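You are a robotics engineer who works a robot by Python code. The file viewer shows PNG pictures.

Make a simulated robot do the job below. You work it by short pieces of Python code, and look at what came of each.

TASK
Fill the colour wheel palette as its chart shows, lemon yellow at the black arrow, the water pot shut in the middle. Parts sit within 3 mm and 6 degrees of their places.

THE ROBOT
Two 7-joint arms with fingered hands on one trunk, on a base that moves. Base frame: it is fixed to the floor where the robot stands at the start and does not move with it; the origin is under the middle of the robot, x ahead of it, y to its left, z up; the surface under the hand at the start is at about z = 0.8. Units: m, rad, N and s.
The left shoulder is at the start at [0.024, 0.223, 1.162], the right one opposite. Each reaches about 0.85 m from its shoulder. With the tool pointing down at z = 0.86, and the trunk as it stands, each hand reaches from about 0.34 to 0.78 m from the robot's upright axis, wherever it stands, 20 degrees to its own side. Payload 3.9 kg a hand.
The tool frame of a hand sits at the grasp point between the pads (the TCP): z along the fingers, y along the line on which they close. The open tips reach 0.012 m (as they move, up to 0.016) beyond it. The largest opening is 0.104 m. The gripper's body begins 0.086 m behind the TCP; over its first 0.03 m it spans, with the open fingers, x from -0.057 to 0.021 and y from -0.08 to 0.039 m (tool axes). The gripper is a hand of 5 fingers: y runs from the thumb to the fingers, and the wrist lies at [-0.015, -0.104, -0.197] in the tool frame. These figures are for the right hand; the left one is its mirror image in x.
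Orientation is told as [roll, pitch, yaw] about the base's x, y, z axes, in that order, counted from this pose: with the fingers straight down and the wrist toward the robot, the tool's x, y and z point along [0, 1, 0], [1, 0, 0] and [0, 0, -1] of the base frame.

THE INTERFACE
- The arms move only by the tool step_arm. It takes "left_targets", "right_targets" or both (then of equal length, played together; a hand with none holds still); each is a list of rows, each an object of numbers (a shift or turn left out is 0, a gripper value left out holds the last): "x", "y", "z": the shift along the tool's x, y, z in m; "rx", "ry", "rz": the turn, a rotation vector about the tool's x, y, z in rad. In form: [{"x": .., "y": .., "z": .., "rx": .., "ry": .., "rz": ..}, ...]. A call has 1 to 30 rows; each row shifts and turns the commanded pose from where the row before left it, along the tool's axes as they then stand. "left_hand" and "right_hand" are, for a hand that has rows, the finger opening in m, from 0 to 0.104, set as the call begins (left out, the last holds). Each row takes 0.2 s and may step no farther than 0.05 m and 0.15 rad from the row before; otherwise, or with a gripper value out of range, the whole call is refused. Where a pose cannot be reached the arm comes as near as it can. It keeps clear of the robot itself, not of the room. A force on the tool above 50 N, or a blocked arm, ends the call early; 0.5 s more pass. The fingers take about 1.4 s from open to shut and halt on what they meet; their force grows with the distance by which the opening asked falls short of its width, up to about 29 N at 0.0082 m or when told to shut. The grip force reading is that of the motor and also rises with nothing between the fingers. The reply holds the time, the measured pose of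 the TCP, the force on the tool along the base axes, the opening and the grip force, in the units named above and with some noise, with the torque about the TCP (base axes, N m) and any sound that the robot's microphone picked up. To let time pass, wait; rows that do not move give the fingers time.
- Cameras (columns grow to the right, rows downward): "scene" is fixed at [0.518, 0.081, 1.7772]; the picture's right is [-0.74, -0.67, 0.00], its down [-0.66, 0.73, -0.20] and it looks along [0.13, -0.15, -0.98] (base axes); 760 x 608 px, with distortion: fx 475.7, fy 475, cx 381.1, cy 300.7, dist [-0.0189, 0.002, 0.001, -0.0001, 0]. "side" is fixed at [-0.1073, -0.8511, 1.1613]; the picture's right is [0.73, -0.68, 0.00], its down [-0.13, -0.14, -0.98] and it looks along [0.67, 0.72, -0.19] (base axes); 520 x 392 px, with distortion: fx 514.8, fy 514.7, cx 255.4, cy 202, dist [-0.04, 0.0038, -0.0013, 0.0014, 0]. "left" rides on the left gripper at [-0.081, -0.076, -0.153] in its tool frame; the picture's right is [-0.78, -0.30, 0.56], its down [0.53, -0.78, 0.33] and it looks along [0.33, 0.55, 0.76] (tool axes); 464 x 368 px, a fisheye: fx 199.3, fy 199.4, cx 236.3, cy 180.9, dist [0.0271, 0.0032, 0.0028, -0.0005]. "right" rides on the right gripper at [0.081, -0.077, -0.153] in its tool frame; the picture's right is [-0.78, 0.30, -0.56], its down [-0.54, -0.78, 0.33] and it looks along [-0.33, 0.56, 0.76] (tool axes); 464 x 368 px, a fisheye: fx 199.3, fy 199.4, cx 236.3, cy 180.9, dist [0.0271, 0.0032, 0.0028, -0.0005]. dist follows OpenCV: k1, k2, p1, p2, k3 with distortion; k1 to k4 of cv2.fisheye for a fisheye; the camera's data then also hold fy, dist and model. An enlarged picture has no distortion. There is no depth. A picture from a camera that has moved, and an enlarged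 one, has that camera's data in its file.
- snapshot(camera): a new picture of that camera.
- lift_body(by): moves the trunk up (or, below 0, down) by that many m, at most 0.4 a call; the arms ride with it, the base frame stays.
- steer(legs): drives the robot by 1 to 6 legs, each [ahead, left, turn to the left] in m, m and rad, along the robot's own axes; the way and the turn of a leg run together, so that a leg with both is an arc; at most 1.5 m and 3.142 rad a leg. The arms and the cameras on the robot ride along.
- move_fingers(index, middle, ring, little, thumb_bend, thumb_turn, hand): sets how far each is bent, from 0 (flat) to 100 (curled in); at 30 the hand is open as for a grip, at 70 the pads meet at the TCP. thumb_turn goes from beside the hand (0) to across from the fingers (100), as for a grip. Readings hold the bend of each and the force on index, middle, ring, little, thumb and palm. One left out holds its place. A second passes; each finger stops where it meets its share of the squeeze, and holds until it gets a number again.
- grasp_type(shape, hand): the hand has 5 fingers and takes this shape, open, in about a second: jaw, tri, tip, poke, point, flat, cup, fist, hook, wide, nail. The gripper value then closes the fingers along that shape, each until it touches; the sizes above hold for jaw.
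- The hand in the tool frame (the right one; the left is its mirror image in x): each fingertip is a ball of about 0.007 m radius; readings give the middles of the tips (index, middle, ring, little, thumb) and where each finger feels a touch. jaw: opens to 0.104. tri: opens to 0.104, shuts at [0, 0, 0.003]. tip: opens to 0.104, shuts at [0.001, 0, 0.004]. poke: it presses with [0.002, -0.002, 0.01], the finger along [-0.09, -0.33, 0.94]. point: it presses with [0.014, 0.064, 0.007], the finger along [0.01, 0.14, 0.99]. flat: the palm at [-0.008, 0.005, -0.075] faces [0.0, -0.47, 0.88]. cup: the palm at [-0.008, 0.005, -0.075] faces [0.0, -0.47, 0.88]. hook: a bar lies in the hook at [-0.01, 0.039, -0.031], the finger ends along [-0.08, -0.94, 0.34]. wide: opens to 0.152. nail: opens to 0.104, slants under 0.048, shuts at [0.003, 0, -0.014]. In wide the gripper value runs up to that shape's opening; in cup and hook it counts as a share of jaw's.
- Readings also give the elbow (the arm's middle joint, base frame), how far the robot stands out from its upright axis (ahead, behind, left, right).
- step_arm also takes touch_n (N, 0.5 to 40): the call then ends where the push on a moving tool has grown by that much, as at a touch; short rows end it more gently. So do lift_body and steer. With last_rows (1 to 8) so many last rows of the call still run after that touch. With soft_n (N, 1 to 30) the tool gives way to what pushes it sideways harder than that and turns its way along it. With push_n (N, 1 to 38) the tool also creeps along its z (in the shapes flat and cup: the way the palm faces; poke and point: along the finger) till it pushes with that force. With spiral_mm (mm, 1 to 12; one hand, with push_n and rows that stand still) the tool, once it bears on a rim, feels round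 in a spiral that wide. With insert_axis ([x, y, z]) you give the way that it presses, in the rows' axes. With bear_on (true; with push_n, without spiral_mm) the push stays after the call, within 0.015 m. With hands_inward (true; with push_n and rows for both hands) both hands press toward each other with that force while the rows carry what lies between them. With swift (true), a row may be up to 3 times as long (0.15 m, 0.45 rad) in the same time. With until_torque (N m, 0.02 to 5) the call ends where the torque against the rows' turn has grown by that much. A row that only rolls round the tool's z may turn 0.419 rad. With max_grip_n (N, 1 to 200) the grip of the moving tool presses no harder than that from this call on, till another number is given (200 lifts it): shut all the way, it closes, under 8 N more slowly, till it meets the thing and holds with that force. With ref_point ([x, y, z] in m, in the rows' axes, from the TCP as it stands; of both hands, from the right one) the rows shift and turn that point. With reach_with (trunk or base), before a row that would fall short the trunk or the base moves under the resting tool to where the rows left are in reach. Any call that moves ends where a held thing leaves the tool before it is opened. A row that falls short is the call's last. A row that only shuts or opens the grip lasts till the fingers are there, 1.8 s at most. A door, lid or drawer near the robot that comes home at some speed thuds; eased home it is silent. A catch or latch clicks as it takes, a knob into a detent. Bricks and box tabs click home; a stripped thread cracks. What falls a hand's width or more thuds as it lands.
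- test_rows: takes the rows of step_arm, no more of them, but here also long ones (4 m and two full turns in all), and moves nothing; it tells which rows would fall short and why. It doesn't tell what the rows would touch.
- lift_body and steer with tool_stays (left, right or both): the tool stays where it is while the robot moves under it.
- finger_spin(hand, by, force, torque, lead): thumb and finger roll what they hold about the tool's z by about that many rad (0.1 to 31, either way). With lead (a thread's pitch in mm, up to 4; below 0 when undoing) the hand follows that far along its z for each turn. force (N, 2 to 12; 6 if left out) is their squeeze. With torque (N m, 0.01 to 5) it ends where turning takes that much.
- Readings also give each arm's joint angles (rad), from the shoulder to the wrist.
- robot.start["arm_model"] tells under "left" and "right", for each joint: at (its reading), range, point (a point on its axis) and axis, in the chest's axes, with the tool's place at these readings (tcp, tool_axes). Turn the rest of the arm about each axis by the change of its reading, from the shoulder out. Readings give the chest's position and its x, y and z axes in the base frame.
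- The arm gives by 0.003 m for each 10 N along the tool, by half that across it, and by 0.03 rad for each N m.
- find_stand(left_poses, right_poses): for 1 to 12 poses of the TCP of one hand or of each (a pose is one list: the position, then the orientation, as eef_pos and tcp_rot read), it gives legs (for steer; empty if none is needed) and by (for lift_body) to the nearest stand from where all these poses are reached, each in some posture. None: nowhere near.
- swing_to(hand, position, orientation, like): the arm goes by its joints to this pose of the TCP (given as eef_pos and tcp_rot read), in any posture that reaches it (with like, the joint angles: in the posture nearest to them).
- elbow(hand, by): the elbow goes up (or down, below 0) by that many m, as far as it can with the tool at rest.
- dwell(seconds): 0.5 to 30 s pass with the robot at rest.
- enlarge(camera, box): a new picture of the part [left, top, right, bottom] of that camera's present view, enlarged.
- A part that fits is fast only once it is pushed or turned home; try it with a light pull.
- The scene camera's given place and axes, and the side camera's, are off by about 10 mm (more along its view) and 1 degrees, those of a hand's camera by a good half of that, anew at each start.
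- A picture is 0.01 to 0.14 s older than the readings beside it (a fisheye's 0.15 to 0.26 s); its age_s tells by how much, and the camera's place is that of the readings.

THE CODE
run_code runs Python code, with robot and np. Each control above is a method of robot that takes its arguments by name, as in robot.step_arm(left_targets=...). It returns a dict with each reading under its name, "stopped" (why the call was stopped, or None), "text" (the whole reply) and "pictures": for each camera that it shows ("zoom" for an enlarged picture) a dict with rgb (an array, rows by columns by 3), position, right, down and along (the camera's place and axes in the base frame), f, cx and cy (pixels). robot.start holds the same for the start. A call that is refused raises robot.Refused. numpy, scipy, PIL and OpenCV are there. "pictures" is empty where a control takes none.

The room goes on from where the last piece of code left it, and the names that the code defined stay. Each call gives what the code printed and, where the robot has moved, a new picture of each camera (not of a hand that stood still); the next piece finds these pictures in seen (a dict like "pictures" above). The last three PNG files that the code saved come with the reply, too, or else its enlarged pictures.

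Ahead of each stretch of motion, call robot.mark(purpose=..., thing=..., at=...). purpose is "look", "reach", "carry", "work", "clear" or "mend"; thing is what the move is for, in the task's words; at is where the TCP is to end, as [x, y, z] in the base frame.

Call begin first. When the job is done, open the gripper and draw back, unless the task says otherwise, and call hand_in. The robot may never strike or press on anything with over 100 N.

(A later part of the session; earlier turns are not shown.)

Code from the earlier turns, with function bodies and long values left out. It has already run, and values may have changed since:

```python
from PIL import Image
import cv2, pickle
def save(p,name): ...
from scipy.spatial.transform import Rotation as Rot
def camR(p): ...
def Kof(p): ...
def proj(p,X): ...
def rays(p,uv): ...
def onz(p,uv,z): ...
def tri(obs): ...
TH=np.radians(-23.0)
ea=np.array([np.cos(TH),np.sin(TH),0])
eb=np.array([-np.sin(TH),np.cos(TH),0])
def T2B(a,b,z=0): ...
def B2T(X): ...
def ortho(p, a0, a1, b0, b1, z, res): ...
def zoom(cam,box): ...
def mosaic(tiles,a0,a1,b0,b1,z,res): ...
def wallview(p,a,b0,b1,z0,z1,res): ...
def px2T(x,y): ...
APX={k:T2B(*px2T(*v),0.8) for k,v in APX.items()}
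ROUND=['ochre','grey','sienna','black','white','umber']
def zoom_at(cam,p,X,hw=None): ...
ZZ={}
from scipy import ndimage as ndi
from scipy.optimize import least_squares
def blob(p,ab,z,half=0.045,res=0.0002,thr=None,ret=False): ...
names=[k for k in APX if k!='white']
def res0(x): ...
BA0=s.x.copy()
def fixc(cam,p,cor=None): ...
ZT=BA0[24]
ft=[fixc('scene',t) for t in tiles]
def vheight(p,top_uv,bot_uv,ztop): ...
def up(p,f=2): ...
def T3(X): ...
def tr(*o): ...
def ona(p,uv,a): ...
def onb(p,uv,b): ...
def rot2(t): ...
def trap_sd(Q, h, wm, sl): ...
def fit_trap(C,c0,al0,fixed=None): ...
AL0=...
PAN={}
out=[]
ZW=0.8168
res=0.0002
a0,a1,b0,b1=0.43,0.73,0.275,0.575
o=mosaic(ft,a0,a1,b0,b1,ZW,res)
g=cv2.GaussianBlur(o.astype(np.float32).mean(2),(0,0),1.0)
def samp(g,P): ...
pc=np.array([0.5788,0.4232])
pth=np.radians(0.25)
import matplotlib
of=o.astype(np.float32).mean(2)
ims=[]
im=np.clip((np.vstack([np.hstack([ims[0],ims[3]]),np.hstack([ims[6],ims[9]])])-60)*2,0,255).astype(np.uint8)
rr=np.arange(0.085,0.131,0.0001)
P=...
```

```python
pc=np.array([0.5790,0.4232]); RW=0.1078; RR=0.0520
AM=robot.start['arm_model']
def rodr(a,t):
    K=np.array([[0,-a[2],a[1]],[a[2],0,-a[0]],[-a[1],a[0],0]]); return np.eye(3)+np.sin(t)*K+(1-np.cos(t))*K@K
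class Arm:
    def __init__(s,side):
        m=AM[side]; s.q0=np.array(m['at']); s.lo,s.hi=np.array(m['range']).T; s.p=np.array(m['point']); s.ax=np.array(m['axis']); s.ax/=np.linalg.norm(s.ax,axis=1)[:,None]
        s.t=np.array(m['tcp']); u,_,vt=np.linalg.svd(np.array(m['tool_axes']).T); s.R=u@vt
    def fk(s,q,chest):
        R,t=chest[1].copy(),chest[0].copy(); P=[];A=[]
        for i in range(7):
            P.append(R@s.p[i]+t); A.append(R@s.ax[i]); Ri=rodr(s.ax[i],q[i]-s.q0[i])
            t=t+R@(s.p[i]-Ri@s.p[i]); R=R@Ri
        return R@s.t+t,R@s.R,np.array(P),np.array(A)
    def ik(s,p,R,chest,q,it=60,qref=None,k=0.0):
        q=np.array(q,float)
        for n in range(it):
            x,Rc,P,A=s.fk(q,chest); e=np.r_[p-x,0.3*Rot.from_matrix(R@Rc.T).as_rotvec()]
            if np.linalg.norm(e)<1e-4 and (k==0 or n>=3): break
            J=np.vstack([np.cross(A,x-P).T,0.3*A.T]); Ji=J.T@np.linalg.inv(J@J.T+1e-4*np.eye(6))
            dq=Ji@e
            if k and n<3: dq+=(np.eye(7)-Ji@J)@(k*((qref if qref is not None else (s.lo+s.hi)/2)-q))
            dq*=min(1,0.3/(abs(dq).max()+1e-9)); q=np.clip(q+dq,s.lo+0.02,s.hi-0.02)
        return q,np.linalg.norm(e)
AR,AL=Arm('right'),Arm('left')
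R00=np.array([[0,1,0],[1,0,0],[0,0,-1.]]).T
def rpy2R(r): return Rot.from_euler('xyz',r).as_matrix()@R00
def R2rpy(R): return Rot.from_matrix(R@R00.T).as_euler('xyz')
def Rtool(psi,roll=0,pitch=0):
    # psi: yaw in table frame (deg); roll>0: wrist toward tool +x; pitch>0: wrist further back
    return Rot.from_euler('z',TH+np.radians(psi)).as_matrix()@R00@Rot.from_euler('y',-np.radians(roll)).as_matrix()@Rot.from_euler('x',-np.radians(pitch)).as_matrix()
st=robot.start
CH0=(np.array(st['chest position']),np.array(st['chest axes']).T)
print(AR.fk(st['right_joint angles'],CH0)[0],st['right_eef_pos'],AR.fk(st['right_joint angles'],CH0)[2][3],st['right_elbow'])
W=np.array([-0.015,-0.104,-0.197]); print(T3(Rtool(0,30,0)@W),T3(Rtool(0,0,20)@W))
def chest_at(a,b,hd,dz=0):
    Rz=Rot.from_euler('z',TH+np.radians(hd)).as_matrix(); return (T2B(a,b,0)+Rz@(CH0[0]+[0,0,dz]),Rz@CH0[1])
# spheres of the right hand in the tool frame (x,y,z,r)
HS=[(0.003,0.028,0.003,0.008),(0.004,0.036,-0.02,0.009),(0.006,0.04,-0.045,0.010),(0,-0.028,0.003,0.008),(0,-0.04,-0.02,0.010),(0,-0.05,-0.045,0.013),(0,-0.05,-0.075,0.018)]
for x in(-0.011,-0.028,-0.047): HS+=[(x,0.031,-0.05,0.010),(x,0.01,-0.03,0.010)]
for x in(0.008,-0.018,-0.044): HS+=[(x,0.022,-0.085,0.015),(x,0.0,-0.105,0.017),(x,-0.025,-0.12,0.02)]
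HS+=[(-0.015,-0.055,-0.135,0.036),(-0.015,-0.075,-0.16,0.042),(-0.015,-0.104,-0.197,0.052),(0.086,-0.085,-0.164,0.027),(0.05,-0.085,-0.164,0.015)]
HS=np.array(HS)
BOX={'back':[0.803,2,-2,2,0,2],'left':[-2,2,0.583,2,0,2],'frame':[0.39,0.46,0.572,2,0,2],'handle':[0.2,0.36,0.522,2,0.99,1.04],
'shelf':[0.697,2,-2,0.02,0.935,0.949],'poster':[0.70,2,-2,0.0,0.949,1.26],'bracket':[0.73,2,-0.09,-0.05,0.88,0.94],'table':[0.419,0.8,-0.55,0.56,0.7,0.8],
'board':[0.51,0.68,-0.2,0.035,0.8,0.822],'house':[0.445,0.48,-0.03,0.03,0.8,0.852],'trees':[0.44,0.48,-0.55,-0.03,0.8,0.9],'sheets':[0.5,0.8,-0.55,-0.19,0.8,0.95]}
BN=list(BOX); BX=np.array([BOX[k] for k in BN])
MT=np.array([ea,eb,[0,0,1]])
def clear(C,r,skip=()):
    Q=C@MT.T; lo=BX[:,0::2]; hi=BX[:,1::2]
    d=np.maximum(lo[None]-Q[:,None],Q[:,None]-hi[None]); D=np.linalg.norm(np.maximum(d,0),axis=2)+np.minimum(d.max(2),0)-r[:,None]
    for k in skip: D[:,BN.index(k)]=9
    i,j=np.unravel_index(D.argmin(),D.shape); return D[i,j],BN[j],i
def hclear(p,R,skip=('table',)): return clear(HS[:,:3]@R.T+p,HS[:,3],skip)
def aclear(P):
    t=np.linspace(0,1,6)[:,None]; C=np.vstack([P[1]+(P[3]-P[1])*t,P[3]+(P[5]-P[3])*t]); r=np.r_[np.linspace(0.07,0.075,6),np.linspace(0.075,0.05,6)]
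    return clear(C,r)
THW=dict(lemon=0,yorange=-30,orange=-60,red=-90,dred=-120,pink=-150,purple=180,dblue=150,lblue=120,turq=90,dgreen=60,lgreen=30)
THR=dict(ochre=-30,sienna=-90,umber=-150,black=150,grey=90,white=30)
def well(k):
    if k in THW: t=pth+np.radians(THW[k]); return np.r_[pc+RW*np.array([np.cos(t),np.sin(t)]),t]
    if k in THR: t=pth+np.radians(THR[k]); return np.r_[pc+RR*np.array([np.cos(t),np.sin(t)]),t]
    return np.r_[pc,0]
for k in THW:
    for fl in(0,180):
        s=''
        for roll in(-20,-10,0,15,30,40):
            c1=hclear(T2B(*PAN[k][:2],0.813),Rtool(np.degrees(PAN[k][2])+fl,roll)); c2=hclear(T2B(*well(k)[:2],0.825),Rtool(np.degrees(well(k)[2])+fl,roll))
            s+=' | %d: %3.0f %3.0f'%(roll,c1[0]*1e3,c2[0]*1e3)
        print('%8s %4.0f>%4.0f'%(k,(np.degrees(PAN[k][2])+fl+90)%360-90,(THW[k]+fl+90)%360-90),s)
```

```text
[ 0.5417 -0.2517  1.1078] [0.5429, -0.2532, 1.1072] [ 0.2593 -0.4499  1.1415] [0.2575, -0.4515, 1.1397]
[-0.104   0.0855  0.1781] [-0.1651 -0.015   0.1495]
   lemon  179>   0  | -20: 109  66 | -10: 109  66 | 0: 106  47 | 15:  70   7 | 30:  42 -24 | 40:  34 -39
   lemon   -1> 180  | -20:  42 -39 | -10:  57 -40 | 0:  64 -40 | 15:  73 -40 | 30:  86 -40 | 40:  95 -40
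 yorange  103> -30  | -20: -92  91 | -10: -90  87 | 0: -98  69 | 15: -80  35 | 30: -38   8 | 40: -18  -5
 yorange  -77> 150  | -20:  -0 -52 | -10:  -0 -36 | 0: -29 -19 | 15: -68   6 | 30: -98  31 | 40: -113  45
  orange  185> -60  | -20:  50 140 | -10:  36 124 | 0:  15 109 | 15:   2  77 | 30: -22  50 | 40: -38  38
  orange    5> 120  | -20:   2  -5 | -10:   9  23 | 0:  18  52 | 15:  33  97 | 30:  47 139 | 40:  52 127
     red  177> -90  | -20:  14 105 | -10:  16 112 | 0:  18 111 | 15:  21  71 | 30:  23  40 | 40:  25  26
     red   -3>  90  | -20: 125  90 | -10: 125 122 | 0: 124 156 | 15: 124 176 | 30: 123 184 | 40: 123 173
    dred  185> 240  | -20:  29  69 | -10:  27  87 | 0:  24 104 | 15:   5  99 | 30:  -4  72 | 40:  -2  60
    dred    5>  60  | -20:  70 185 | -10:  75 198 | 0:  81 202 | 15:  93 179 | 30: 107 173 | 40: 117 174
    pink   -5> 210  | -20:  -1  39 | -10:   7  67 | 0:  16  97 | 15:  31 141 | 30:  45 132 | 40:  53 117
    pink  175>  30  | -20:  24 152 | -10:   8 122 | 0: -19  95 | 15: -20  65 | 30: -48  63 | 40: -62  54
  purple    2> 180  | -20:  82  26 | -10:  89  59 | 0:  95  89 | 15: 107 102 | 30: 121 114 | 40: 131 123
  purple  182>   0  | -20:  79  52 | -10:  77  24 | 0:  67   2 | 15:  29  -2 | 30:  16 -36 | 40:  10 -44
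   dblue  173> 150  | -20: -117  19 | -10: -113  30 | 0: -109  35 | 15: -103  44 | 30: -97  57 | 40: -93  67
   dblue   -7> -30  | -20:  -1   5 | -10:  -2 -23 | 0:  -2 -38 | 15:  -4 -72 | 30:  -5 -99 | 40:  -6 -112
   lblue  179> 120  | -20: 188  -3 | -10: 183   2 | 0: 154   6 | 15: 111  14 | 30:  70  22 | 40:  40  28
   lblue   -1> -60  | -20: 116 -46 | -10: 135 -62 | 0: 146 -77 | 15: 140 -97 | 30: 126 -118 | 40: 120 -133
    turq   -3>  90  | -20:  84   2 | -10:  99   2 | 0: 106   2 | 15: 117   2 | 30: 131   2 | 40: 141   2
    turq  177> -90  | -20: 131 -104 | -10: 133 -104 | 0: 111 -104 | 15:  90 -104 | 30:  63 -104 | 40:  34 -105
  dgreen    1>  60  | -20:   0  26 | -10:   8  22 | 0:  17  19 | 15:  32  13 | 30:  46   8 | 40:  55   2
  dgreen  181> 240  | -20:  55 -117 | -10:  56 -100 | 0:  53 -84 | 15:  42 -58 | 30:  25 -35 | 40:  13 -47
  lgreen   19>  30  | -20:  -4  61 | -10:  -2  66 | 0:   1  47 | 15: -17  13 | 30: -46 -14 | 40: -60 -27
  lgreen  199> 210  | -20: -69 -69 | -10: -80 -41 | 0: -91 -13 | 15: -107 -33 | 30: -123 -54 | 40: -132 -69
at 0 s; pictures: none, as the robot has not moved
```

```python
FL=dict(lemon=0,yorange=0,orange=180,red=180,dred=180,pink=0,purple=180,dblue=180,lblue=0,turq=0,dgreen=0,lgreen=0)
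ROLL=dict(lemon=0,yorange=40,orange=10,red=0,dred=0,pink=15,purple=-10,dblue=-22,lblue=10,turq=0,dgreen=5,lgreen=0)
def npsi(x): return (x+70)%360-70
KEY=[]
for k in THW:
    KEY.append((k+' pick',T2B(*PAN[k][:2],0.813),npsi(np.degrees(PAN[k][2])+FL[k]),ROLL[k]))
    KEY.append((k+' put',T2B(*well(k)[:2],0.825),npsi(THW[k]+FL[k]),ROLL[k]))
KEY.append(('purple A put',T2B(*well('purple')[:2],0.825),180,0))
KEY.append(('pot',T2B(0.7307,-0.0205,0.83),75,50))
def swivel(P):
    S,E,Wc=P[1],P[3],P[5]; u=(Wc-S)/np.linalg.norm(Wc-S); v=E-S-u*((E-S)@u); dn=np.array([0,0,-1.])+u*u[2]; dn/=np.linalg.norm(dn)
    return np.degrees(np.arctan2(v@np.cross(u,dn)*-1,v@dn))
print('start swivel',swivel(AR.fk(st['right_joint angles'],CH0)[2]))
def track(q,ch,A,B,n=14,arm=AR,k=0.0):
    out=[]
    for t in np.linspace(0,1,n+1)[1:]:
        p=A[0]+(B[0]-A[0])*t; R=Rtool(A[1]+(B[1]-A[1])*t,A[2]+(B[2]-A[2])*t)
        q,e=arm.ik(p,R,ch,q,k=k); out.append((q,e))
    return out
def evalstand(a,b,hd,dz,br,verbose=False):
    ch=chest_at(a,b,hd,dz); q=np.array(st['right_joint angles'])
    if br: q[4]+=np.pi; q[5]*=-1; q[6]+=np.pi
    x=AR.fk(q,ch)[0]; H=(T2B(0.55,0.22,0.88),70,0)
    q=track(q,ch,(x,hd,0),H,k=0.1)[-1][0]; worst=9;bad=[]
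    for n,p,psi,roll in KEY:
        o=track(q,ch,H,(p,psi,roll),n=8,k=0.1); qq,e=o[-1]; m=np.minimum(qq-AR.lo,AR.hi-qq); P=AR.fk(qq,ch)[2]; c=aclear(P)
        if verbose: print('%14s %4.0f'%(n,psi),np.round(qq,2),'err %.4f m %.2f j%d cl %.3f %s sw %.0f'%(e,m.min(),m.argmin()+1,c[0],c[1],swivel(P)))
        if e>1e-3 or m.min()<0.08 or c[0]<0.01: bad.append(n)
    return bad
evalstand(0.13,0.15,35,0,1,True)
evalstand(0.13,0.15,35,0,0,True)
```

```text
start swivel 62.808951122363176
    lemon pick  179 [ 0.63  0.85 -0.84  2.    1.64 -1.72 -1.54] err 0.0000 m 0.28 j6 cl -0.012 sheets sw 65
     lemon put    0 [ 0.82 -0.08 -0.49  1.2  -0.28 -1.59  1.02] err 0.0000 m 0.32 j2 cl 0.064 table sw 17
  yorange pick  103 [ 0.19  1.5  -0.69  1.8   2.03 -0.19 -1.71] err 0.0001 m 0.71 j4 cl -0.001 poster sw 109
   yorange put  -30 [ 1.3  -0.36 -0.13  0.08 -0.69 -1.88  1.24] err 0.0425 m 0.04 j2 cl 0.041 left sw -179
   orange pick    5 [ 0.08  0.69 -0.41  2.37 -0.   -1.88  1.03] err 0.0000 m 0.12 j6 cl -0.049 trees sw 46
    orange put  120 [ 0.82  0.59 -0.75  1.52  1.32 -1.25 -0.98] err 0.0000 m 0.75 j6 cl 0.021 trees sw 54
      red pick   -3 [ 0.39  0.31 -0.46  1.98 -0.16 -1.85  1.03] err 0.0000 m 0.16 j6 cl -0.061 trees sw 26
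       red put   90 [ 0.73  0.69 -0.82  1.83  1.06 -1.15 -0.16] err 0.0001 m 0.68 j4 cl 0.011 trees sw 58
     dred pick    5 [ 0.25  0.6  -0.41  2.16  0.09 -1.73  1.05] err 0.0000 m 0.28 j6 cl -0.074 trees sw 41
      dred put   60 [ 0.56  0.52 -0.79  2.08  0.45 -1.43  0.54] err 0.0000 m 0.44 j4 cl -0.058 trees sw 45
     pink pick   -5 [ 0.21  0.56 -0.38  2.18 -0.11 -1.99  0.94] err 0.0058 m 0.02 j6 cl -0.061 trees sw 39
      pink put  210 [ 0.97  0.18 -0.91  1.24  1.48 -1.97 -2.17] err 0.0000 m 0.04 j6 cl 0.072 house sw 46
   purple pick  182 [ 0.92  0.63 -0.95  1.45  1.6  -1.99 -1.74] err 0.0001 m 0.02 j6 cl 0.047 trees sw 63
    purple put    0 [ 0.35 -0.23 -0.71  1.78 -0.58 -1.8   1.18] err 0.0000 m 0.17 j2 cl 0.047 table sw 2
    dblue pick   -7 [ 0.6   0.18 -0.31  1.47 -0.05 -1.32  1.15] err 0.0000 m 0.59 j2 cl -0.028 house sw 19
     dblue put  -30 [ 0.48 -0.38 -0.74  1.43 -0.73 -1.84  1.82] err 0.0001 m 0.02 j2 cl 0.019 handle sw 2
    lblue pick  179 [ 0.71  0.7  -0.89  1.91  1.6  -1.61 -1.59] err 0.0000 m 0.40 j6 cl 0.006 trees sw 60
     lblue put  120 [ 0.97  0.1  -0.92  1.23  1.04 -1.18 -0.75] err 0.0000 m 0.50 j2 cl 0.079 house sw 44
     turq pick   -3 [ 0.1   0.26 -0.55  2.33 -0.4  -1.99  1.04] err 0.0001 m 0.02 j6 cl 0.009 table sw 17
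      turq put   90 [ 0.99  0.03 -0.8   1.06  0.83 -1.15 -0.31] err 0.0000 m 0.43 j2 cl 0.095 house sw 37
   dgreen pick    1 [-0.07  0.59 -0.42  2.49 -0.16 -1.93  1.1 ] err 0.0065 m 0.02 j4 cl -0.006 trees sw 37
    dgreen put   60 [ 0.94 -0.01 -0.73  1.12  0.34 -1.2   0.22] err 0.0000 m 0.40 j2 cl 0.087 house sw 32
   lgreen pick   19 [ 1.06 -0.11 -0.49  0.68 -0.07 -1.15  0.75] err 0.0000 m 0.29 j2 cl 0.099 back sw 21
    lgreen put   30 [ 0.88 -0.02 -0.6   1.15  0.04 -1.35  0.65] err 0.0000 m 0.38 j2 cl 0.075 house sw 25
  purple A put  180 [ 1.02  0.02 -0.89  1.07  1.38 -1.83 -1.64] err 0.0000 m 0.17 j6 cl 0.095 left sw 42
           pot   75 [ 0.19  1.67 -0.96  2.08 -0.5  -0.59  1.02] err 0.0000 m 0.44 j4 cl 0.034 sheets sw 125
    lemon pick  179 [ 0.65  0.66 -0.8   1.91 -1.57  1.82 -2.98] err 0.4956 m 0.02 j7 cl -0.011 trees sw 55
     lemon put    0 [ 1.47  0.23 -1.78  1.2  -2.28  1.36 -1.37] err 0.0000 m 0.58 j5 cl 0.100 poster sw 97
  yorange pick  103 [ 0.5   1.45 -0.84  1.71 -1.19  0.35 -2.98] err 0.5376 m 0.02 j7 cl -0.042 poster sw 101
   yorange put  -30 [ 1.38 -0.33 -2.09  0.08 -1.85  1.86 -1.85] err 0.0414 m 0.04 j4 cl 0.041 left sw -66
   orange pick    5 [ 0.79  1.1  -1.3   2.37 -2.78  1.76 -1.48] err 0.0000 m 0.09 j5 cl 0.018 sheets sw 84
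    orange put  120 [ 1.1   0.68 -1.17  1.44 -1.57  1.03 -2.98] err 0.3430 m 0.02 j7 cl 0.031 poster sw 73
      red pick   -3 [ 1.16  0.77 -1.52  1.98 -2.59  1.67 -1.25] err 0.0000 m 0.27 j5 cl 0.042 poster sw 84
       red put   90 [ 1.51  0.83 -1.87  1.83 -1.85  0.58 -2.98] err 0.0037 m 0.02 j7 cl 0.026 poster sw 101
     dred pick    5 [ 0.9   1.01 -1.28  2.16 -2.7   1.55 -1.47] err 0.0000 m 0.16 j5 cl 0.023 sheets sw 82
      dred put   60 [ 1.14  0.73 -1.5   2.08 -2.55  1.15 -2.11] err 0.0000 m 0.32 j5 cl 0.044 poster sw 81
     pink pick   -5 [ 0.98  1.03 -1.4   2.18 -2.63  1.84 -1.42] err 0.0000 m 0.16 j6 cl 0.035 sheets sw 85
      pink put  210 [ 1.25 -0.2  -1.14  0.46 -1.58  1.82 -2.98] err 0.7998 m 0.02 j7 cl 0.035 left sw 57
   purple pick  182 [ 1.02  0.46 -1.06  1.21 -1.57  1.93 -2.98] err 0.5906 m 0.02 j7 cl 0.063 trees sw 63
    purple put    0 [ 1.43  0.13 -1.85  1.78 -2.39  1.68 -0.72] err 0.0000 m 0.33 j6 cl 0.098 handle sw 93
    dblue pick   -7 [ 1.15  0.64 -1.39  1.47 -2.65  1.15 -1.25] err 0.0000 m 0.21 j5 cl 0.042 poster sw 80
     dblue put  -30 [ 1.43 -0.11 -1.88  1.43 -2.27  1.76 -0.25] err 0.0000 m 0.25 j6 cl 0.019 handle sw 96
    lblue pick  179 [ 0.79  0.56 -0.91  1.8  -1.57  1.64 -2.98] err 0.5154 m 0.02 j7 cl 0.004 trees sw 55
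     lblue put  120 [ 1.36  0.19 -1.58  1.19 -1.57  0.78 -2.98] err 0.2401 m 0.02 j7 cl 0.108 left sw 85
     turq pick   -3 [ 1.07  0.75 -1.62  2.33 -2.67  1.95 -0.97] err 0.0000 m 0.06 j6 cl 0.052 poster sw 80
      turq put   90 [ 1.45  0.17 -1.75  1.06 -1.57  0.66 -2.98] err 0.0705 m 0.02 j7 cl 0.106 left sw 96
   dgreen pick    1 [ 0.79  1.07 -1.43  2.49 -2.84  1.88 -1.23] err 0.0069 m 0.02 j4 cl 0.010 sheets sw 82
    dgreen put   60 [ 1.47  0.17 -1.79  1.12 -2.13  0.81 -2.36] err 0.0000 m 0.57 j2 cl 0.106 left sw 98
   lgreen pick   19 [ 1.42  0.06 -1.77  0.68 -2.15  0.96 -1.94] err 0.0000 m 0.46 j2 cl 0.099 back sw 98
    lgreen put   30 [ 1.45  0.22 -1.76  1.15 -2.28  1.04 -1.84] err 0.0000 m 0.58 j5 cl 0.104 poster sw 96
  purple A put  180 [ 1.3  -0.31 -1.13  0.23 -1.57  1.67 -2.98] err 0.6620 m 0.02 j7 cl 0.027 left sw 58
           pot   75 [ 2.27  1.91 -2.55  2.09 -2.84  0.46 -2.97] err 0.1033 m 0.02 j3 cl 0.041 sheets sw 91
at 0 s; pictures: none, as the robot has not moved
```

```python
import time
BOX['trees']=[0.44,0.48,-0.55,-0.17,0.8,0.9]; BOX['house']=[0.445,0.48,-0.12,0.03,0.8,0.852]
BN=list(BOX); BX=np.array([BOX[k] for k in BN])
KEY=[k for k in KEY if k[0] not in('yorange put','purple A put')]+[('yorange put0',T2B(*well('yorange')[:2],0.825),-30,0)]
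t0=time.time()
for a,b,hd,dz in [(0.13,0.2,35,0.08),(0.13,0.2,20,0.08),(0.10,0.22,30,0.08),(0.16,0.2,45,0.08),(0.12,0.26,25,0.08),(0.16,0.25,35,0.08),(0.10,0.18,45,0.08),(0.13,0.25,45,0.08),(0.13,0.2,35,0.04)]:
    print(a,b,hd,dz,evalstand(a,b,hd,dz,1),round(time.time()-t0))
```

```text
0.13 0.2 35 0.08 ['yorange pick', 'purple pick', 'dblue put'] 1
0.13 0.2 20 0.08 ['yorange pick', 'pink put', 'purple pick', 'dblue put', 'lgreen pick', 'yorange put0'] 2
0.1 0.22 30 0.08 ['yorange pick', 'pink put', 'purple pick', 'dblue put'] 3
0.16 0.2 45 0.08 ['yorange pick', 'dblue put', 'dgreen pick'] 4
0.12 0.26 25 0.08 ['yorange pick', 'pink put', 'purple pick', 'dblue put'] 4
0.16 0.25 35 0.08 ['yorange pick', 'dblue put', 'dgreen pick'] 5
0.1 0.18 45 0.08 ['yorange pick', 'dblue put'] 6
0.13 0.25 45 0.08 ['lemon pick', 'yorange pick', 'purple pick', 'dgreen pick'] 7
0.13 0.2 35 0.04 ['yorange pick', 'red pick', 'dred pick', 'pink pick', 'purple pick', 'dblue pick', 'dblue put', 'dgreen pick'] 8
at 0 s; pictures: none, as the robot has not moved
```

```python
def iksw(arm,p,R,ch,q,sw,it=80):
    q=np.array(q,float)
    for n in range(it):
        x,Rc,P,A=arm.fk(q,ch); s0=swivel(P); es=np.radians((sw-s0+180)%360-180)
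        e=np.r_[p-x,0.3*Rot.from_matrix(R@Rc.T).as_rotvec(),0.2*es]
        if np.linalg.norm(e)<1e-4: break
        Js=np.zeros(7)
        for i in range(4):
            P2=P.copy(); P2[i+1:]+=np.cross(A[i],P[i+1:]-P[i])*1e-4; Js[i]=np.radians((swivel(P2)-s0+180)%360-180)/1e-4
        J=np.vstack([np.cross(A,x-P).T,0.3*A.T,0.2*Js]); dq=J.T@np.linalg.solve(J@J.T+1e-4*np.eye(7),e)
        q=q+dq*min(1,0.3/(abs(dq).max()+1e-9))
    return q,np.linalg.norm(e)
def swrange(a,b,hd,dz,keys=None,verbose=True):
    ch=chest_at(a,b,hd,dz); q=np.array(st['right_joint angles']); q[4]+=np.pi; q[5]*=-1; q[6]+=np.pi
    x=AR.fk(q,ch)[0]; H=(T2B(0.55,0.22,0.88),70,0); q=track(q,ch,(x,hd,0),H,k=0.1)[-1][0]; tot=[]
    for n,p,psi,roll in (keys or KEY):
        qq=q.copy()
        for t in np.linspace(0,1,6)[1:]: qq,e=iksw(AR,H[0]+(p-H[0])*t,Rtool(70+(psi-70)*t,roll*t),ch,qq,60)
        s='';q1=qq.copy()
        for sw in range(10,111,10):
            q1,e=iksw(AR,p,Rtool(psi,roll),ch,q1,sw); m=np.minimum(q1-AR.lo,AR.hi-q1); c=aclear(AR.fk(q1,ch)[2])
            s+=('R' if e>1e-3 else str(m.argmin()+1) if m.min()<0.08 else c[1][0] if c[0]<0.01 else '.')
        tot.append('%s:%s'%(n,s))
    return tot
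cols=[swrange(*s) for s in [(0.11,0.21,42,0.08),(0.09,0.24,35,0.08),(0.12,0.18,50,0.08),(0.10,0.24,45,0.08)]]
for r in zip(*cols): print('%26s'%r[0],*[x.split(':')[1] for x in r[1:]],sep='   ')
```

```text
lemon pick:66666......   66666......   6666.......   66633333333
     lemon put:...........   ...........   ...........   ...........
  yorange pick:ppppppppppp   ppppppppppp   ppppppppppp   22222p33333
   orange pick:...........   ...........   ...........   22223333333
    orange put:...........   ...........   ..........p   ...........
      red pick:...........   ...........   ..........p   ...........
       red put:...........   ...........   ..........p   ...........
     dred pick:...........   ...........   ...........   22233333333
      dred put:...........   ...........   ..........p   ...........
     pink pick:...........   ...........   ...........   22233333333
      pink put:6666.......   66666......   6666.......   6666.......
   purple pick:666666.....   666666.....   666666....p   11333333333
    purple put:...........   ...........   ...........   ...........
    dblue pick:...........   ...........   ..........p   ...........
     dblue put:...666..777   .........77   ..666667777   ..66666.777
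    lblue pick:666........   6666.......   666.......p   23333333333
     lblue put:...........   ...........   ...........   ...........
     turq pick:...........   ...........   ..........p   ...........
      turq put:...........   ...........   ...........   ...........
   dgreen pick:...........   ...........   ...........   22223333333
    dgreen put:...........   ...........   ...........   ...........
   lgreen pick:...........   ...........   ...........   ...........
    lgreen put:...........   ...........   ...........   ...........
           pot:...........   ...........   ..........1   22222223333
  yorange put0:...........   ...........   ...........   ...........
at 0 s; pictures: none, as the robot has not moved
```

```python
HSR=HS.copy(); HSL=HS*[-1,1,1,1]
HS=HSL
for k in THW:
    for fl in(0,180):
        s=''
        for roll in(-40,-30,-15,0,10,20):
            c1=hclear(T2B(*PAN[k][:2],0.813),Rtool(np.degrees(PAN[k][2])+fl,roll)); c2=hclear(T2B(*well(k)[:2],0.825),Rtool(np.degrees(well(k)[2])+fl,roll))
            s+=' | %d: %3.0f %3.0f'%(roll,c1[0]*1e3,c2[0]*1e3)
        print('%8s %4.0f>%4.0f'%(k,(np.degrees(PAN[k][2])+fl+90)%360-90,(THW[k]+fl+90)%360-90),s)
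def swrangeL(a,b,hd,dz,keys):
    ch=chest_at(a,b,hd,dz); q=np.array(st['left_joint angles'])
    x=AL.fk(q,ch)[0]; H=(T2B(0.55,0.22,0.88),0,0); q=track(q,ch,(x,hd,0),H,arm=AL)[-1][0]; tot=[]
    for n,p,psi,roll in keys:
        qq=q.copy()
        for t in np.linspace(0,1,10)[1:]: qq,e=iksw(AL,H[0]+(p-H[0])*t,Rtool(psi*t,roll*t),ch,qq,-60)
        s='';q1=qq.copy()
        for sw in range(10,121,10):
            q1,e=iksw(AL,p,Rtool(psi,roll),ch,q1,-sw); m=np.minimum(q1-AL.lo,AL.hi-q1); c=aclear(AL.fk(q1,ch)[2])
            s+=('R' if e>1e-3 else str(m.argmin()+1) if m.min()<0.08 else c[1][0] if c[0]<0.01 else '.')
        tot.append('%s %.0f:%s'%(n,psi,s))
    return tot
KL=[]
for k in THW:
    for fl in (0,180):
        for nm,X in(('pick',np.r_[PAN[k][:2],0.813,np.degrees(PAN[k][2])]),('put',np.r_[well(k)[:2],0.825,THW[k]])):
            psi=(X[3]+fl+215)%360-215
            if hclear(T2B(*X[:3]),Rtool(psi))[0]>-0.025: KL.append((k+' '+nm,T2B(*X[:3]),psi,0))
cols=[swrangeL(*s,KL) for s in [(0.1,0.0,23,0.08),(0.12,-0.03,10,0.08),(0.1,0.0,0,0.08),(0.16,-0.05,30,0.08)]]
for r in zip(*cols): print('%30s'%r[0],*[x.split(':')[1] for x in r[1:]],sep='   ')
```

```text
lemon  179>   0  | -40:  96  66 | -30:  86  66 | -15:  74  66 | 0:  64  66 | 10:  59  59 | 20:  43  26
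   lemon   -1> 180  | -40:  42 -39 | -30:  61 -39 | -15:  85 -40 | 0: 104 -40 | 10: 106 -40 | 20: 106 -40
 yorange  103> -30  | -40: -150  92 | -30: -136  86 | -15: -106  77 | 0: -101  70 | 10: -68  66 | 20: -52  39
 yorange  -77> 150  | -40:  11 -69 | -30:  13 -54 | -15:  14 -33 | 0:  -0 -13 | 10: -14   2 | 20: -46  17
  orange  185> -60  | -40:  54 140 | -30:  46 131 | -15:  32 116 | 0:  17 103 | 10:   8  86 | 20: -19  70
  orange    5> 120  | -40:  12 -48 | -30:  35 -35 | -15:  46  -9 | 0:  52  26 | 10:  54  51 | 20:  53  79
     red  177> -90  | -40:  12  94 | -30:  14 105 | -15:  17 112 | 0:  20 112 | 10:  21 111 | 20:  23  91
     red   -3>  90  | -40:  44  25 | -30:  72  40 | -15: 115  71 | 0: 125 110 | 10: 125 140 | 20: 124 171
    dred  185> 240  | -40:  32  45 | -30:  30  64 | -15:  25  79 | 0:  21 103 | 10:  18 125 | 20:  16 103
    dred    5>  60  | -40:  34 127 | -30:  63 149 | -15:  93 176 | 0: 122 186 | 10: 124 181 | 20: 124 174
    pink   -5> 210  | -40:  22  -9 | -30:  32   5 | -15:  43  36 | 0:  48  70 | 10:  49  96 | 20:  49 123
    pink  175>  30  | -40:  21 128 | -30:  24 150 | -15:  28 154 | 0:  17 138 | 10: -11 112 | 20: -44  83
  purple    2> 180  | -40:   7 -38 | -30:  34 -24 | -15:  74   7 | 0: 114  47 | 10: 139  77 | 20: 139 108
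  purple  182>   0  | -40:  80 124 | -30:  79 115 | -15:  77  84 | 0:  75  33 | 10:  73  -1 | 20:  48 -33
   dblue  173> 150  | -40: -122 -27 | -30: -118 -14 | -15: -112  13 | 0: -105  47 | 10: -101  67 | 20: -97  70
   dblue   -7> -30  | -40:   2  42 | -30:   2  16 | -15:   0 -21 | 0:  -1 -21 | 10:  -2 -51 | 20:  -3 -76
   lblue  179> 120  | -40: 153   2 | -30: 167   8 | -15: 156  13 | 0: 147  19 | 10: 136  23 | 20: 114  27
   lblue   -1> -60  | -40:  61 -38 | -30:  80 -43 | -15: 119 -68 | 0: 161 -83 | 10: 186 -100 | 20: 153 -116
    turq   -3>  90  | -40:  15   2 | -30:  40   2 | -15:  83   2 | 0: 126   2 | 10: 148   2 | 20: 148   2
    turq  177> -90  | -40: 129 -103 | -30: 131 -104 | -15: 119 -104 | 0: 107 -104 | 10: 101 -104 | 20:  79 -104
  dgreen    1>  60  | -40:   6  27 | -30:  23  22 | -15:  42  13 | 0:  53   6 | 10:  53   2 | 20:  53  -3
  dgreen  181> 240  | -40:  51 -133 | -30:  43 -119 | -15:  32 -97 | 0:  16 -77 | 10:   6 -62 | 20:   0 -47
  lgreen   19>  30  | -40:  -3  66 | -30:  -2  66 | -15:   2  52 | 0:   5  39 | 10:   8  29 | 20:   6  19
  lgreen  199> 210  | -40: -114 -112 | -30: -100 -99 | -15: -84 -73 | 0: -100 -39 | 10: -111 -36 | 20: -121 -52
  lemon pick -181:666666......   666666......   666666......   6666666.....
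      lemon put 0:............   ............   .....hhh....   ............
    lemon pick -1:............   ............   .....hhh....   ............
  yorange put -30:RRRRRRRRRRRR   ............   .....hhh....   ............
 yorange pick -77:RRRRRRRRRRRR   RRRRRRRRRRRR   RRRRRRRRRRRR   RRRRRRRRRRRR
 yorange put -210:RRRRRRRRRRRR   RRRRRRRRRRRR   RRRRRRRRRRRR   RRRRRRRRRRRR
 orange pick -175:RRRRRRRRRRRR   6666........   66666.......   RRRRRRRRRRRR
   orange put -60:RRRRRRRRRRRR   ............   ......h.....   ...........4
    orange pick 5:............   ............   ............   ............
   orange put 120:RRRRRRRRRRRR   ............   666666......   RRRRRRRRRRRR
    red pick -183:RRRRRRRRRRRR   RRRRRRRRRRRR   RRRRRRRRRRRR   RRRRRRRRRRRR
      red put -90:RRRRRRRRRRRR   ............   ......h.....   ............
      red pick -3:............   ............   ......hh....   ............
       red put 90:............   ............   .66666......   ............
   dred pick -175:RRRRRRRRRRRR   RRRRRRRRRRRR   RRRRRRRRRRRR   RRRRRRRRRRRR
    dred put -120:............   6666........   6666..h.....   66..........
      dred pick 5:............   ............   ............   ............
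      dred put 60:............   ............   .....hhh....   ............
     pink pick -5:............   ............   ............   ............
    pink put -150:666666......   6666666.....   666666hh....   6666666.....
   pink pick -185:RRRRRRRRRRRR   RRRRRRRRRRRR   RRRRRRRRRRRR   RRRRRRRRRRRR
      pink put 30:.......h.l..   .......h.ll.   ......hhllll   ............
    purple pick 2:............   ............   ............   ............
  purple put -180:777777777777   777666677777   77666666....   777777777777
 purple pick -178:RRRRRRRRRRRR   666666......   666666......   RRRRRRRRRRRR
     purple put 0:.....hhhhlll   ......hhhlll   .....hhhllll   ............
   dblue put -210:333333333333   777777777777   777777777777   773333333333
    dblue pick -7:RRRRRRRRRRRR   ............   ............   RRRRRRRRRRRR
    dblue put -30:hhhhhhhhhhhh   hhhhhhhhhhhh   hhhhhhhhhhhl   hhhhhhhhhhhh
  lblue pick -181:6666666.....   6666666.....   6666666.....   6666666.....
    lblue put 120:............   ............   .6666hhh....   ............
    lblue pick -1:.......h....   .......hh...   ......hhhl..   ............
     turq pick -3:............   ......hh....   .....hhh....   ............
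      turq put 90:............   ............   .....hhh....   ............
   turq pick -183:777777777777   6666666.....   666666......   6666666.....
    dgreen pick 1:............   ............   ............   ............
    dgreen put 60:............   ............   .....hhh....   ............
 dgreen pick -179:RRRRRRRRRRRR   666666......   66666.......   666666.....2
   lgreen pick 19:RRRRRRRRRRRR   RRRRRRRRRRRR   ............   RRRRRRRRRRRR
    lgreen put 30:............   ............   .....hhh....   ............
at 0 s; pictures: none, as the robot has not moved
```

```python
HS=HSR
STAND=(0.10,0.22,38); DZ=0.08
def simswing(arm,hs,q0,q1,ch,pr=True):
    global HS
    HS=hs; x0=arm.fk(q0,ch)[0]; x1=arm.fk(q1,ch)[0]; dev=0;wc=(9,);zm=0
    for t in np.linspace(0,1,21):
        q=np.array(q0)+(np.array(q1)-q0)*t; x,R,P,A=arm.fk(q,ch); u=np.clip((x-x0)@(x1-x0)/((x1-x0)@(x1-x0)),0,1); d=np.linalg.norm(x-x0-u*(x1-x0)); dev=max(dev,d)
        c=hclear(x,R,()); c2=aclear(P); wc=min(wc,c); zm=max(zm,x[2],P[5][2])
        if pr and round(t*20)%2==0: print(round(t,2),T3(x),'W',T3(P[5]),'E',T3(P[3]),'dev %.2f'%d,'%.3f'%c[0],c[1],'%.3f'%c2[0],c2[1])
    HS=HSR; return dev,wc,zm
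q0=np.array(st['right_joint angles']); chS=chest_at(*STAND,DZ)
qs=np.array([0.7,0.7,-0.85,1.95,1.06,-1.15,-0.16])
for a,b,z,psi in [(0.65,0.22,0.92,60),(0.62,0.24,0.92,0),(0.6,0.25,0.95,30),(0.68,0.22,0.9,90)]:
    q1,e=iksw(AR,T2B(a,b,z),Rtool(psi),chS,qs,68)
    print((a,b,z,psi),np.round(q1,2),simswing(AR,HSR,q0,q1,CH0,False),simswing(AR,HSR,q0,q1,chS,False))
q1,e=iksw(AR,T2B(0.62,0.24,0.92),Rtool(30),chS,qs,68)
simswing(AR,HSR,q0,q1,CH0)
```

```text
(0.65, 0.22, 0.92, 60) [ 0.18  1.07 -0.2   1.97  1.04 -1.07  0.08] (np.float64(0.18847442393320996), (np.float64(-0.010991839648917222), 'sheets', np.int64(22)), np.float64(1.304990764890968)) (np.float64(0.1884744239332098), (np.float64(-0.007279221990427624), 'back', np.int64(3)), np.float64(1.384990764890968))
(0.62, 0.24, 0.92, 0) [ 0.59  0.96 -0.78  2.16  0.41 -1.72  1.49] (np.float64(0.22880823669613673), (np.float64(-0.007601056552451239), 'house', np.int64(3)), np.float64(1.304990764890968)) (np.float64(0.22880823669613665), (np.float64(0.057832166383276935), 'back', np.int64(11)), np.float64(1.384990764890968))
(0.6, 0.25, 0.95, 30) [ 0.43  1.05 -0.54  2.26  0.59 -1.44  0.99] (np.float64(0.22531392504649275), (np.float64(0.006999998412250748), 'house', np.int64(3)), np.float64(1.304990764890968)) (np.float64(0.22531392504649272), (np.float64(0.057832166383276935), 'back', np.int64(11)), np.float64(1.384990764890968))
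(0.68, 0.22, 0.9, 90) [ 0.44  1.04 -0.39  1.61  1.51 -1.14 -0.76] (np.float64(0.18913217631347512), (np.float64(-0.08004941266879306), 'poster', np.int64(0)), np.float64(1.304990764890968)) (np.float64(0.18913217631347518), (np.float64(-0.08234494370372913), 'back', np.int64(3)), np.float64(1.384990764890968))
0.0 [ 0.5969 -0.02    1.1078] W [ 0.5067 -0.0749  1.305 ] E [ 0.4145 -0.3128  1.1415] dev 0.00 0.046 poster 0.135 sheets
0.1 [0.5495 0.0593 1.0997] W [ 0.5082 -0.08    1.2698] E [ 0.4083 -0.3214  1.1162] dev 0.09 0.081 poster 0.115 sheets
0.2 [0.5029 0.1113 1.1307] W [ 0.5066 -0.0861  1.2359] E [ 0.3996 -0.3309  1.0928] dev 0.16 0.128 poster 0.100 sheets
0.3 [0.4838 0.1288 1.1835] W [ 0.5021 -0.0932  1.2035] E [ 0.3886 -0.3413  1.0715] dev 0.20 0.119 poster 0.090 sheets
0.4 [0.5041 0.1153 1.2286] W [ 0.4949 -0.1011  1.173 ] E [ 0.3756 -0.3524  1.0526] dev 0.20 0.084 poster 0.086 sheets
0.5 [0.5544 0.0811 1.2385] W [ 0.4854 -0.1097  1.1445] E [ 0.3609 -0.364   1.0363] dev 0.17 0.083 poster 0.083 trees
0.6 [0.6105 0.038  1.2   ] W [ 0.4736 -0.1188  1.1182] E [ 0.345  -0.3761  1.0228] dev 0.11 0.073 poster 0.080 trees
0.7 [ 0.645 -0.005  1.119] W [ 0.46   -0.1282  1.0942] E [ 0.3281 -0.3884  1.012 ] dev 0.05 0.041 poster 0.083 trees
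0.8 [ 0.6397 -0.0441  1.0159] W [ 0.4447 -0.1377  1.0727] E [ 0.3107 -0.4008  1.0042] dev 0.07 0.043 poster 0.081 sheets
0.9 [ 0.5909 -0.0798  0.916 ] W [ 0.4281 -0.1473  1.0537] E [ 0.2931 -0.4131  0.9992] dev 0.06 0.061 sheets 0.081 sheets
1.0 [ 0.5074 -0.1153  0.84  ] W [ 0.4103 -0.1567  1.0372] E [ 0.2756 -0.4252  0.9969] dev 0.00 -0.005 house 0.079 sheets
at 0 s; pictures: none, as the robot has not moved
```

```python
ql0=np.array(st['left_joint angles'])
for qt in [[-0.5,0.15,-0.25,1.3,0.3,-0.7,0.5],[-0.6,0.2,-0.3,1.6,0.6,-1.1,0.5],[-0.4,0.15,-0.2,0.9,0.5,-0.5,0.5]]:
    qt=np.array(qt); x,R,P,A=AL.fk(qt,CH0); print('tcp',x,'rpy',R2rpy(R),'E',P[3],'W',P[5],'cam',x+R@HSL[-2,:3])
    print(simswing(AL,HSL,ql0,qt,CH0,False))
    x,R,P,A=AL.fk(qt,chS); HS=HSL; print('at stand',T3(x),hclear(x,R,()),aclear(P)); HS=HSR
qt=np.array([-0.5,0.15,-0.25,1.3,0.3,-0.7,0.5]); simswing(AL,HSL,ql0,qt,CH0)
```

```text
tcp [0.0244 0.1402 0.4263] rpy [-0.2459  0.7207  0.2804] E [-0.1288  0.2679  0.8741] W [0.0507 0.2129 0.6363] cam [0.0892 0.1136 0.6176]
(np.float64(0.19047052589051144), (np.float64(0.021876666066697456), 'handle', np.int64(19)), np.float64(1.2596510760196975))
at stand [0.0329 0.3455 0.5063] (np.float64(0.11192801478363912), 'left', np.int64(24)) (np.float64(0.10206630749729922), 'left', np.int64(0))
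tcp [-0.021   0.0709  0.5288] rpy [-0.6289  1.0369 -0.0182] E [-0.1555  0.2831  0.8929] W [0.0579 0.1976 0.6954] cam [0.0939 0.0957 0.6952]
(np.float64(0.15756055278775732), (np.float64(0.033122815731450865), 'handle', np.int64(11)), np.float64(1.2596510760196975))
at stand [0.0398 0.2629 0.6088] (np.float64(0.1197283466994925), 'left', np.int64(24)) (np.float64(0.10206628749080565), 'left', np.int64(0))
tcp [-0.021   0.1828  0.3681] rpy [-0.1374  0.8015  0.6125] E [-0.0991  0.2688  0.8604] W [0.0092 0.2552 0.5777] cam [0.0691 0.1695 0.5504]
(np.float64(0.23040069756735698), (np.float64(0.003346654844354084), 'handle', np.int64(24)), np.float64(1.2596510760196975))
at stand [-0.0291  0.3512  0.4481] (np.float64(0.10417318822694754), 'left', np.int64(24)) (np.float64(0.10206628475113338), 'left', np.int64(0))
0.0 [0.3063 0.4368 1.0623] W [0.2044 0.4093 1.2597] E [0.0069 0.5179 1.0571] dev 0.00 0.055 handle -0.010 left
0.1 [0.3343 0.4288 1.0041] W [0.2348 0.4229 1.2044] E [0.0088 0.5011 1.0183] dev 0.05 0.024 handle 0.007 left
0.2 [0.3518 0.419  0.9378] W [0.2561 0.4313 1.1397] E [0.0033 0.4798 0.9797] dev 0.10 0.023 handle 0.028 left
0.3 [0.3568 0.4061 0.8648] W [0.2661 0.4331 1.0676] E [-0.0095  0.4541  0.9434] dev 0.14 0.036 handle 0.030 handle
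0.4 [0.3473 0.3888 0.7872] W [0.2633 0.4275 0.9909] E [-0.0291  0.4244  0.9111] dev 0.17 0.027 table 0.041 handle
0.5 [0.3221 0.3659 0.7078] W [0.2463 0.4135 0.9129] E [-0.0546  0.3912  0.8845] dev 0.19 0.046 table 0.083 handle
0.6 [0.2803 0.3361 0.6305] W [0.2147 0.3906 0.8373] E [-0.0849  0.355   0.865 ] dev 0.19 0.090 table 0.142 left
0.7 [0.2222 0.2987 0.5593] W [0.169  0.3589 0.7682] E [-0.1186  0.3165  0.8537] dev 0.17 0.150 table 0.174 left
0.8 [0.1489 0.2531 0.4988] W [0.1103 0.3186 0.7093] E [-0.154   0.2767  0.8513] dev 0.13 0.207 table 0.214 left
0.9 [0.063  0.1995 0.4532] W [0.0409 0.2705 0.6643] E [-0.1895  0.2363  0.8582] dev 0.08 0.260 left 0.262 left
1.0 [-0.0323  0.1386  0.4263] W [-0.0365  0.2158  0.6363] E [-0.2232  0.1963  0.8741] dev 0.00 0.315 left 0.298 left
at 0 s; pictures: none, as the robot has not moved
```

```python
for p,rpy,sw in [((0.12,0.15,0.68),(0,0.3,-0.3),-12),((0.12,0.12,0.70),(-0.2,0.3,-0.5),-18),((0.10,0.16,0.64),(-0.1,0.4,-0.3),-12),((0.15,0.12,0.72),(0,0.2,-0.5),-18)]:
    qt,e=iksw(AL,np.array(p),rpy2R(rpy),CH0,np.array([-0.6,0.2,-0.3,1.6,0.6,-1.1,0.5]),sw)
    x,R,P,A=AL.fk(qt,CH0); print(np.round(qt,2),round(e,4),'E',P[3],'W',P[5],'cam',x+R@HSL[-2,:3])
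    print('  ',simswing(AL,HSL,ql0,qt,CH0,False))
    x,R,P,A=AL.fk(qt,chS); HS=HSL; print('   at stand',T3(x),hclear(x,R,()),aclear(P)); HS=HSR
    print('  ',robot.find_stand(left_poses=[list(p)+list(rpy)])['text'])
```

```text
[-0.54  0.62 -0.64  2.38 -0.13 -1.26  0.59] 0.0 E [-0.1136  0.4043  0.9241] W [0.0848 0.1766 0.8994] cam [0.0633 0.0775 0.8618]
   (np.float64(0.10823860364296564), (np.float64(0.03163958884047924), 'handle', np.int64(11)), np.float64(1.2596510760196975))
   at stand [0.1022 0.4121 0.76  ] (np.float64(0.09838331114229705), 'left', np.int64(19)) (np.float64(0.03938856438913858), 'left', np.int64(5))
   legs: []
by: 0.0
[-0.56  0.53 -0.48  2.41  0.2  -1.25  0.28] 0.0 E [-0.1248  0.3825  0.9155] W [0.1076 0.1882 0.9128] cam [0.0701 0.0884 0.895 ]
   (np.float64(0.0980630320360983), (np.float64(0.038982894840416775), 'handle', np.int64(11)), np.float64(1.2596510760196975))
   at stand [0.1207 0.3885 0.78  ] (np.float64(0.09643365610951299), 'left', np.int64(24)) (np.float64(0.06338610777336386), 'left', np.int64(5))
   legs: []
by: 0.0
[-0.68  0.43 -0.37  2.25  0.07 -1.16  0.3 ] 0.0 E [-0.1623  0.3531  0.9239] W [0.0908 0.1991 0.8601] cam [0.0687 0.0973 0.8313]
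   (np.float64(0.11191181492231758), (np.float64(0.034860483056374174), 'handle', np.int64(11)), np.float64(1.2596510760196975))
   at stand [0.0803 0.4076 0.72  ] (np.float64(0.09320542620481072), 'left', np.int64(19)) (np.float64(0.10023684474726606), 'left', np.int64(11))
   legs: []
by: 0.0
[-0.37  0.65 -0.76  2.47 -0.08 -1.32  0.48] 0.0001 E [-0.072   0.4105  0.909 ] W [0.1018 0.1635 0.9341] cam [0.0643 0.0689 0.8976]
   (np.float64(0.09879667335289413), (np.float64(0.03609166424296084), 'handle', np.int64(11)), np.float64(1.2596510760196975))
   at stand [0.1443 0.407  0.8   ] (np.float64(0.09715595952400613), 'handle', np.int64(21)) (np.float64(0.008880391271384694), 'left', np.int64(5))
   legs: []
by: 0.0
at 0 s; pictures: scene, side
```

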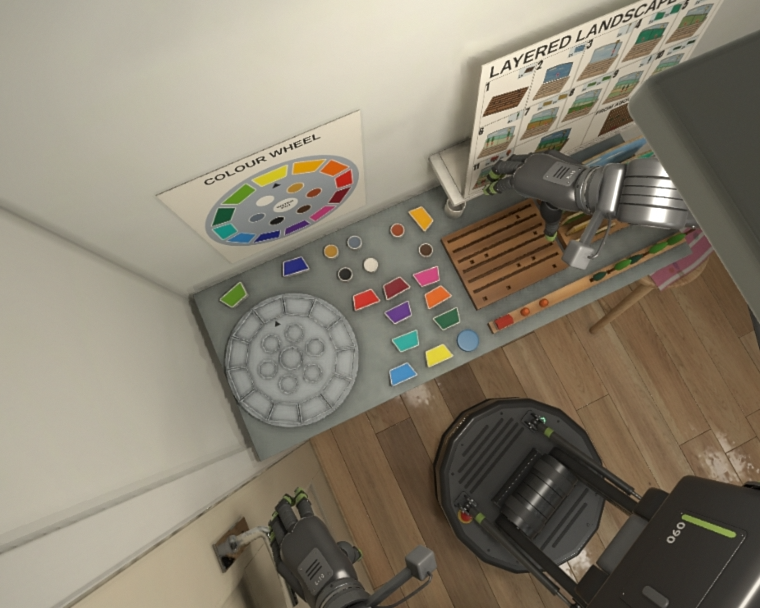

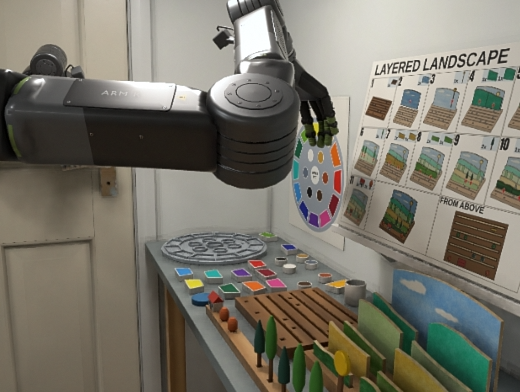

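```python
LOG=[]
def show(r,side='right'):
    print('t',r['time_s'],'stopped',r['stopped'],'T',T3(np.array(r[side+'_eef_pos'])),'rpy',r[side+'_tcp_rot'],'F',r[side+'_ft_force'],'w',r[side+'_grip_width'],'gf',r[side+'_gripper_force'])
    print('  q',r[side+'_joint angles'],'E',T3(np.array(r[side+'_elbow'])))
robot.mark(purpose='clear',thing='left arm, away from the door',at=[0.10,0.16,0.64])
r=robot.swing_to(hand='left',position=[0.10,0.16,0.64],orientation=[-0.1,0.4,-0.3],like=[-0.68,0.43,-0.37,2.25,0.07,-1.16,0.3])
print(r['text'])
```

```text
time_s: 4.1
left_eef_pos: [0.1004, 0.159, 0.6405]
left_tcp_rot: [-0.1, 0.393, -0.301]
left_ft_force: [-1.4, 0.8, 1.5]
left_torque: [-0.02, 0.01, 0.01]
left_grip_width: 0.1038
left_gripper_force: 0.0
left_shape: jaw
left_bend: [30.0, 30.0, 30.0, 30.0, 30.0, 97.0]
left_finger forces: [0.1, 0.1, 0.1, 0.1, 0.0, 0.1]
left_fingertips: [[-0.0053, 0.0576, 0.0032], [0.0105, 0.0588, 0.0047], [0.0284, 0.0597, -0.0005], [0.0434, 0.0564, -0.0187], [-0.0002, -0.0601, 0.0017]]
left_joint angles: [-0.679, 0.431, -0.372, 2.244, 0.066, -1.157, 0.298]
left_elbow: [-0.161, 0.3514, 0.9258]
right_eef_pos: [0.5417, -0.253, 1.1076]
right_tcp_rot: [0.0, 0.0, -0.001]
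right_ft_force: [0.3, 0.0, -0.7]
right_torque: [-0.05, -0.02, 0.0]
right_grip_width: 0.1035
right_gripper_force: 0.0
right_shape: jaw
right_bend: [30.0, 30.0, 30.0, 30.0, 30.0, 97.0]
right_finger forces: [0.0, 0.0, 0.0, 0.0, 0.0, 0.0]
right_fingertips: [[0.0058, 0.0588, 0.0034], [-0.0116, 0.0591, 0.0041], [-0.0281, 0.0593, -0.0001], [-0.0434, 0.0569, -0.0193], [-0.0003, -0.0587, 0.0016]]
right_joint angles: [1.482, 0.815, -0.908, 1.726, -2.066, 1.679, -2.433]
right_elbow: [0.2604, -0.4493, 1.142]
trunk travel left (down, up): [-0.278, 0.113]
robot x, y, heading: [-0.0003, -0.0034, 0.003]
stands out: [0.617, 0.38, 0.425, 0.531]
chest position: [-0.0173, -0.0008, 1.1632]
chest axes: [[0.9989, 0.0, -0.0469], [0.0, 1.0, 0.0005], [0.0469, -0.0005, 0.9989]]
at 4 s; pictures: scene, left, side
```

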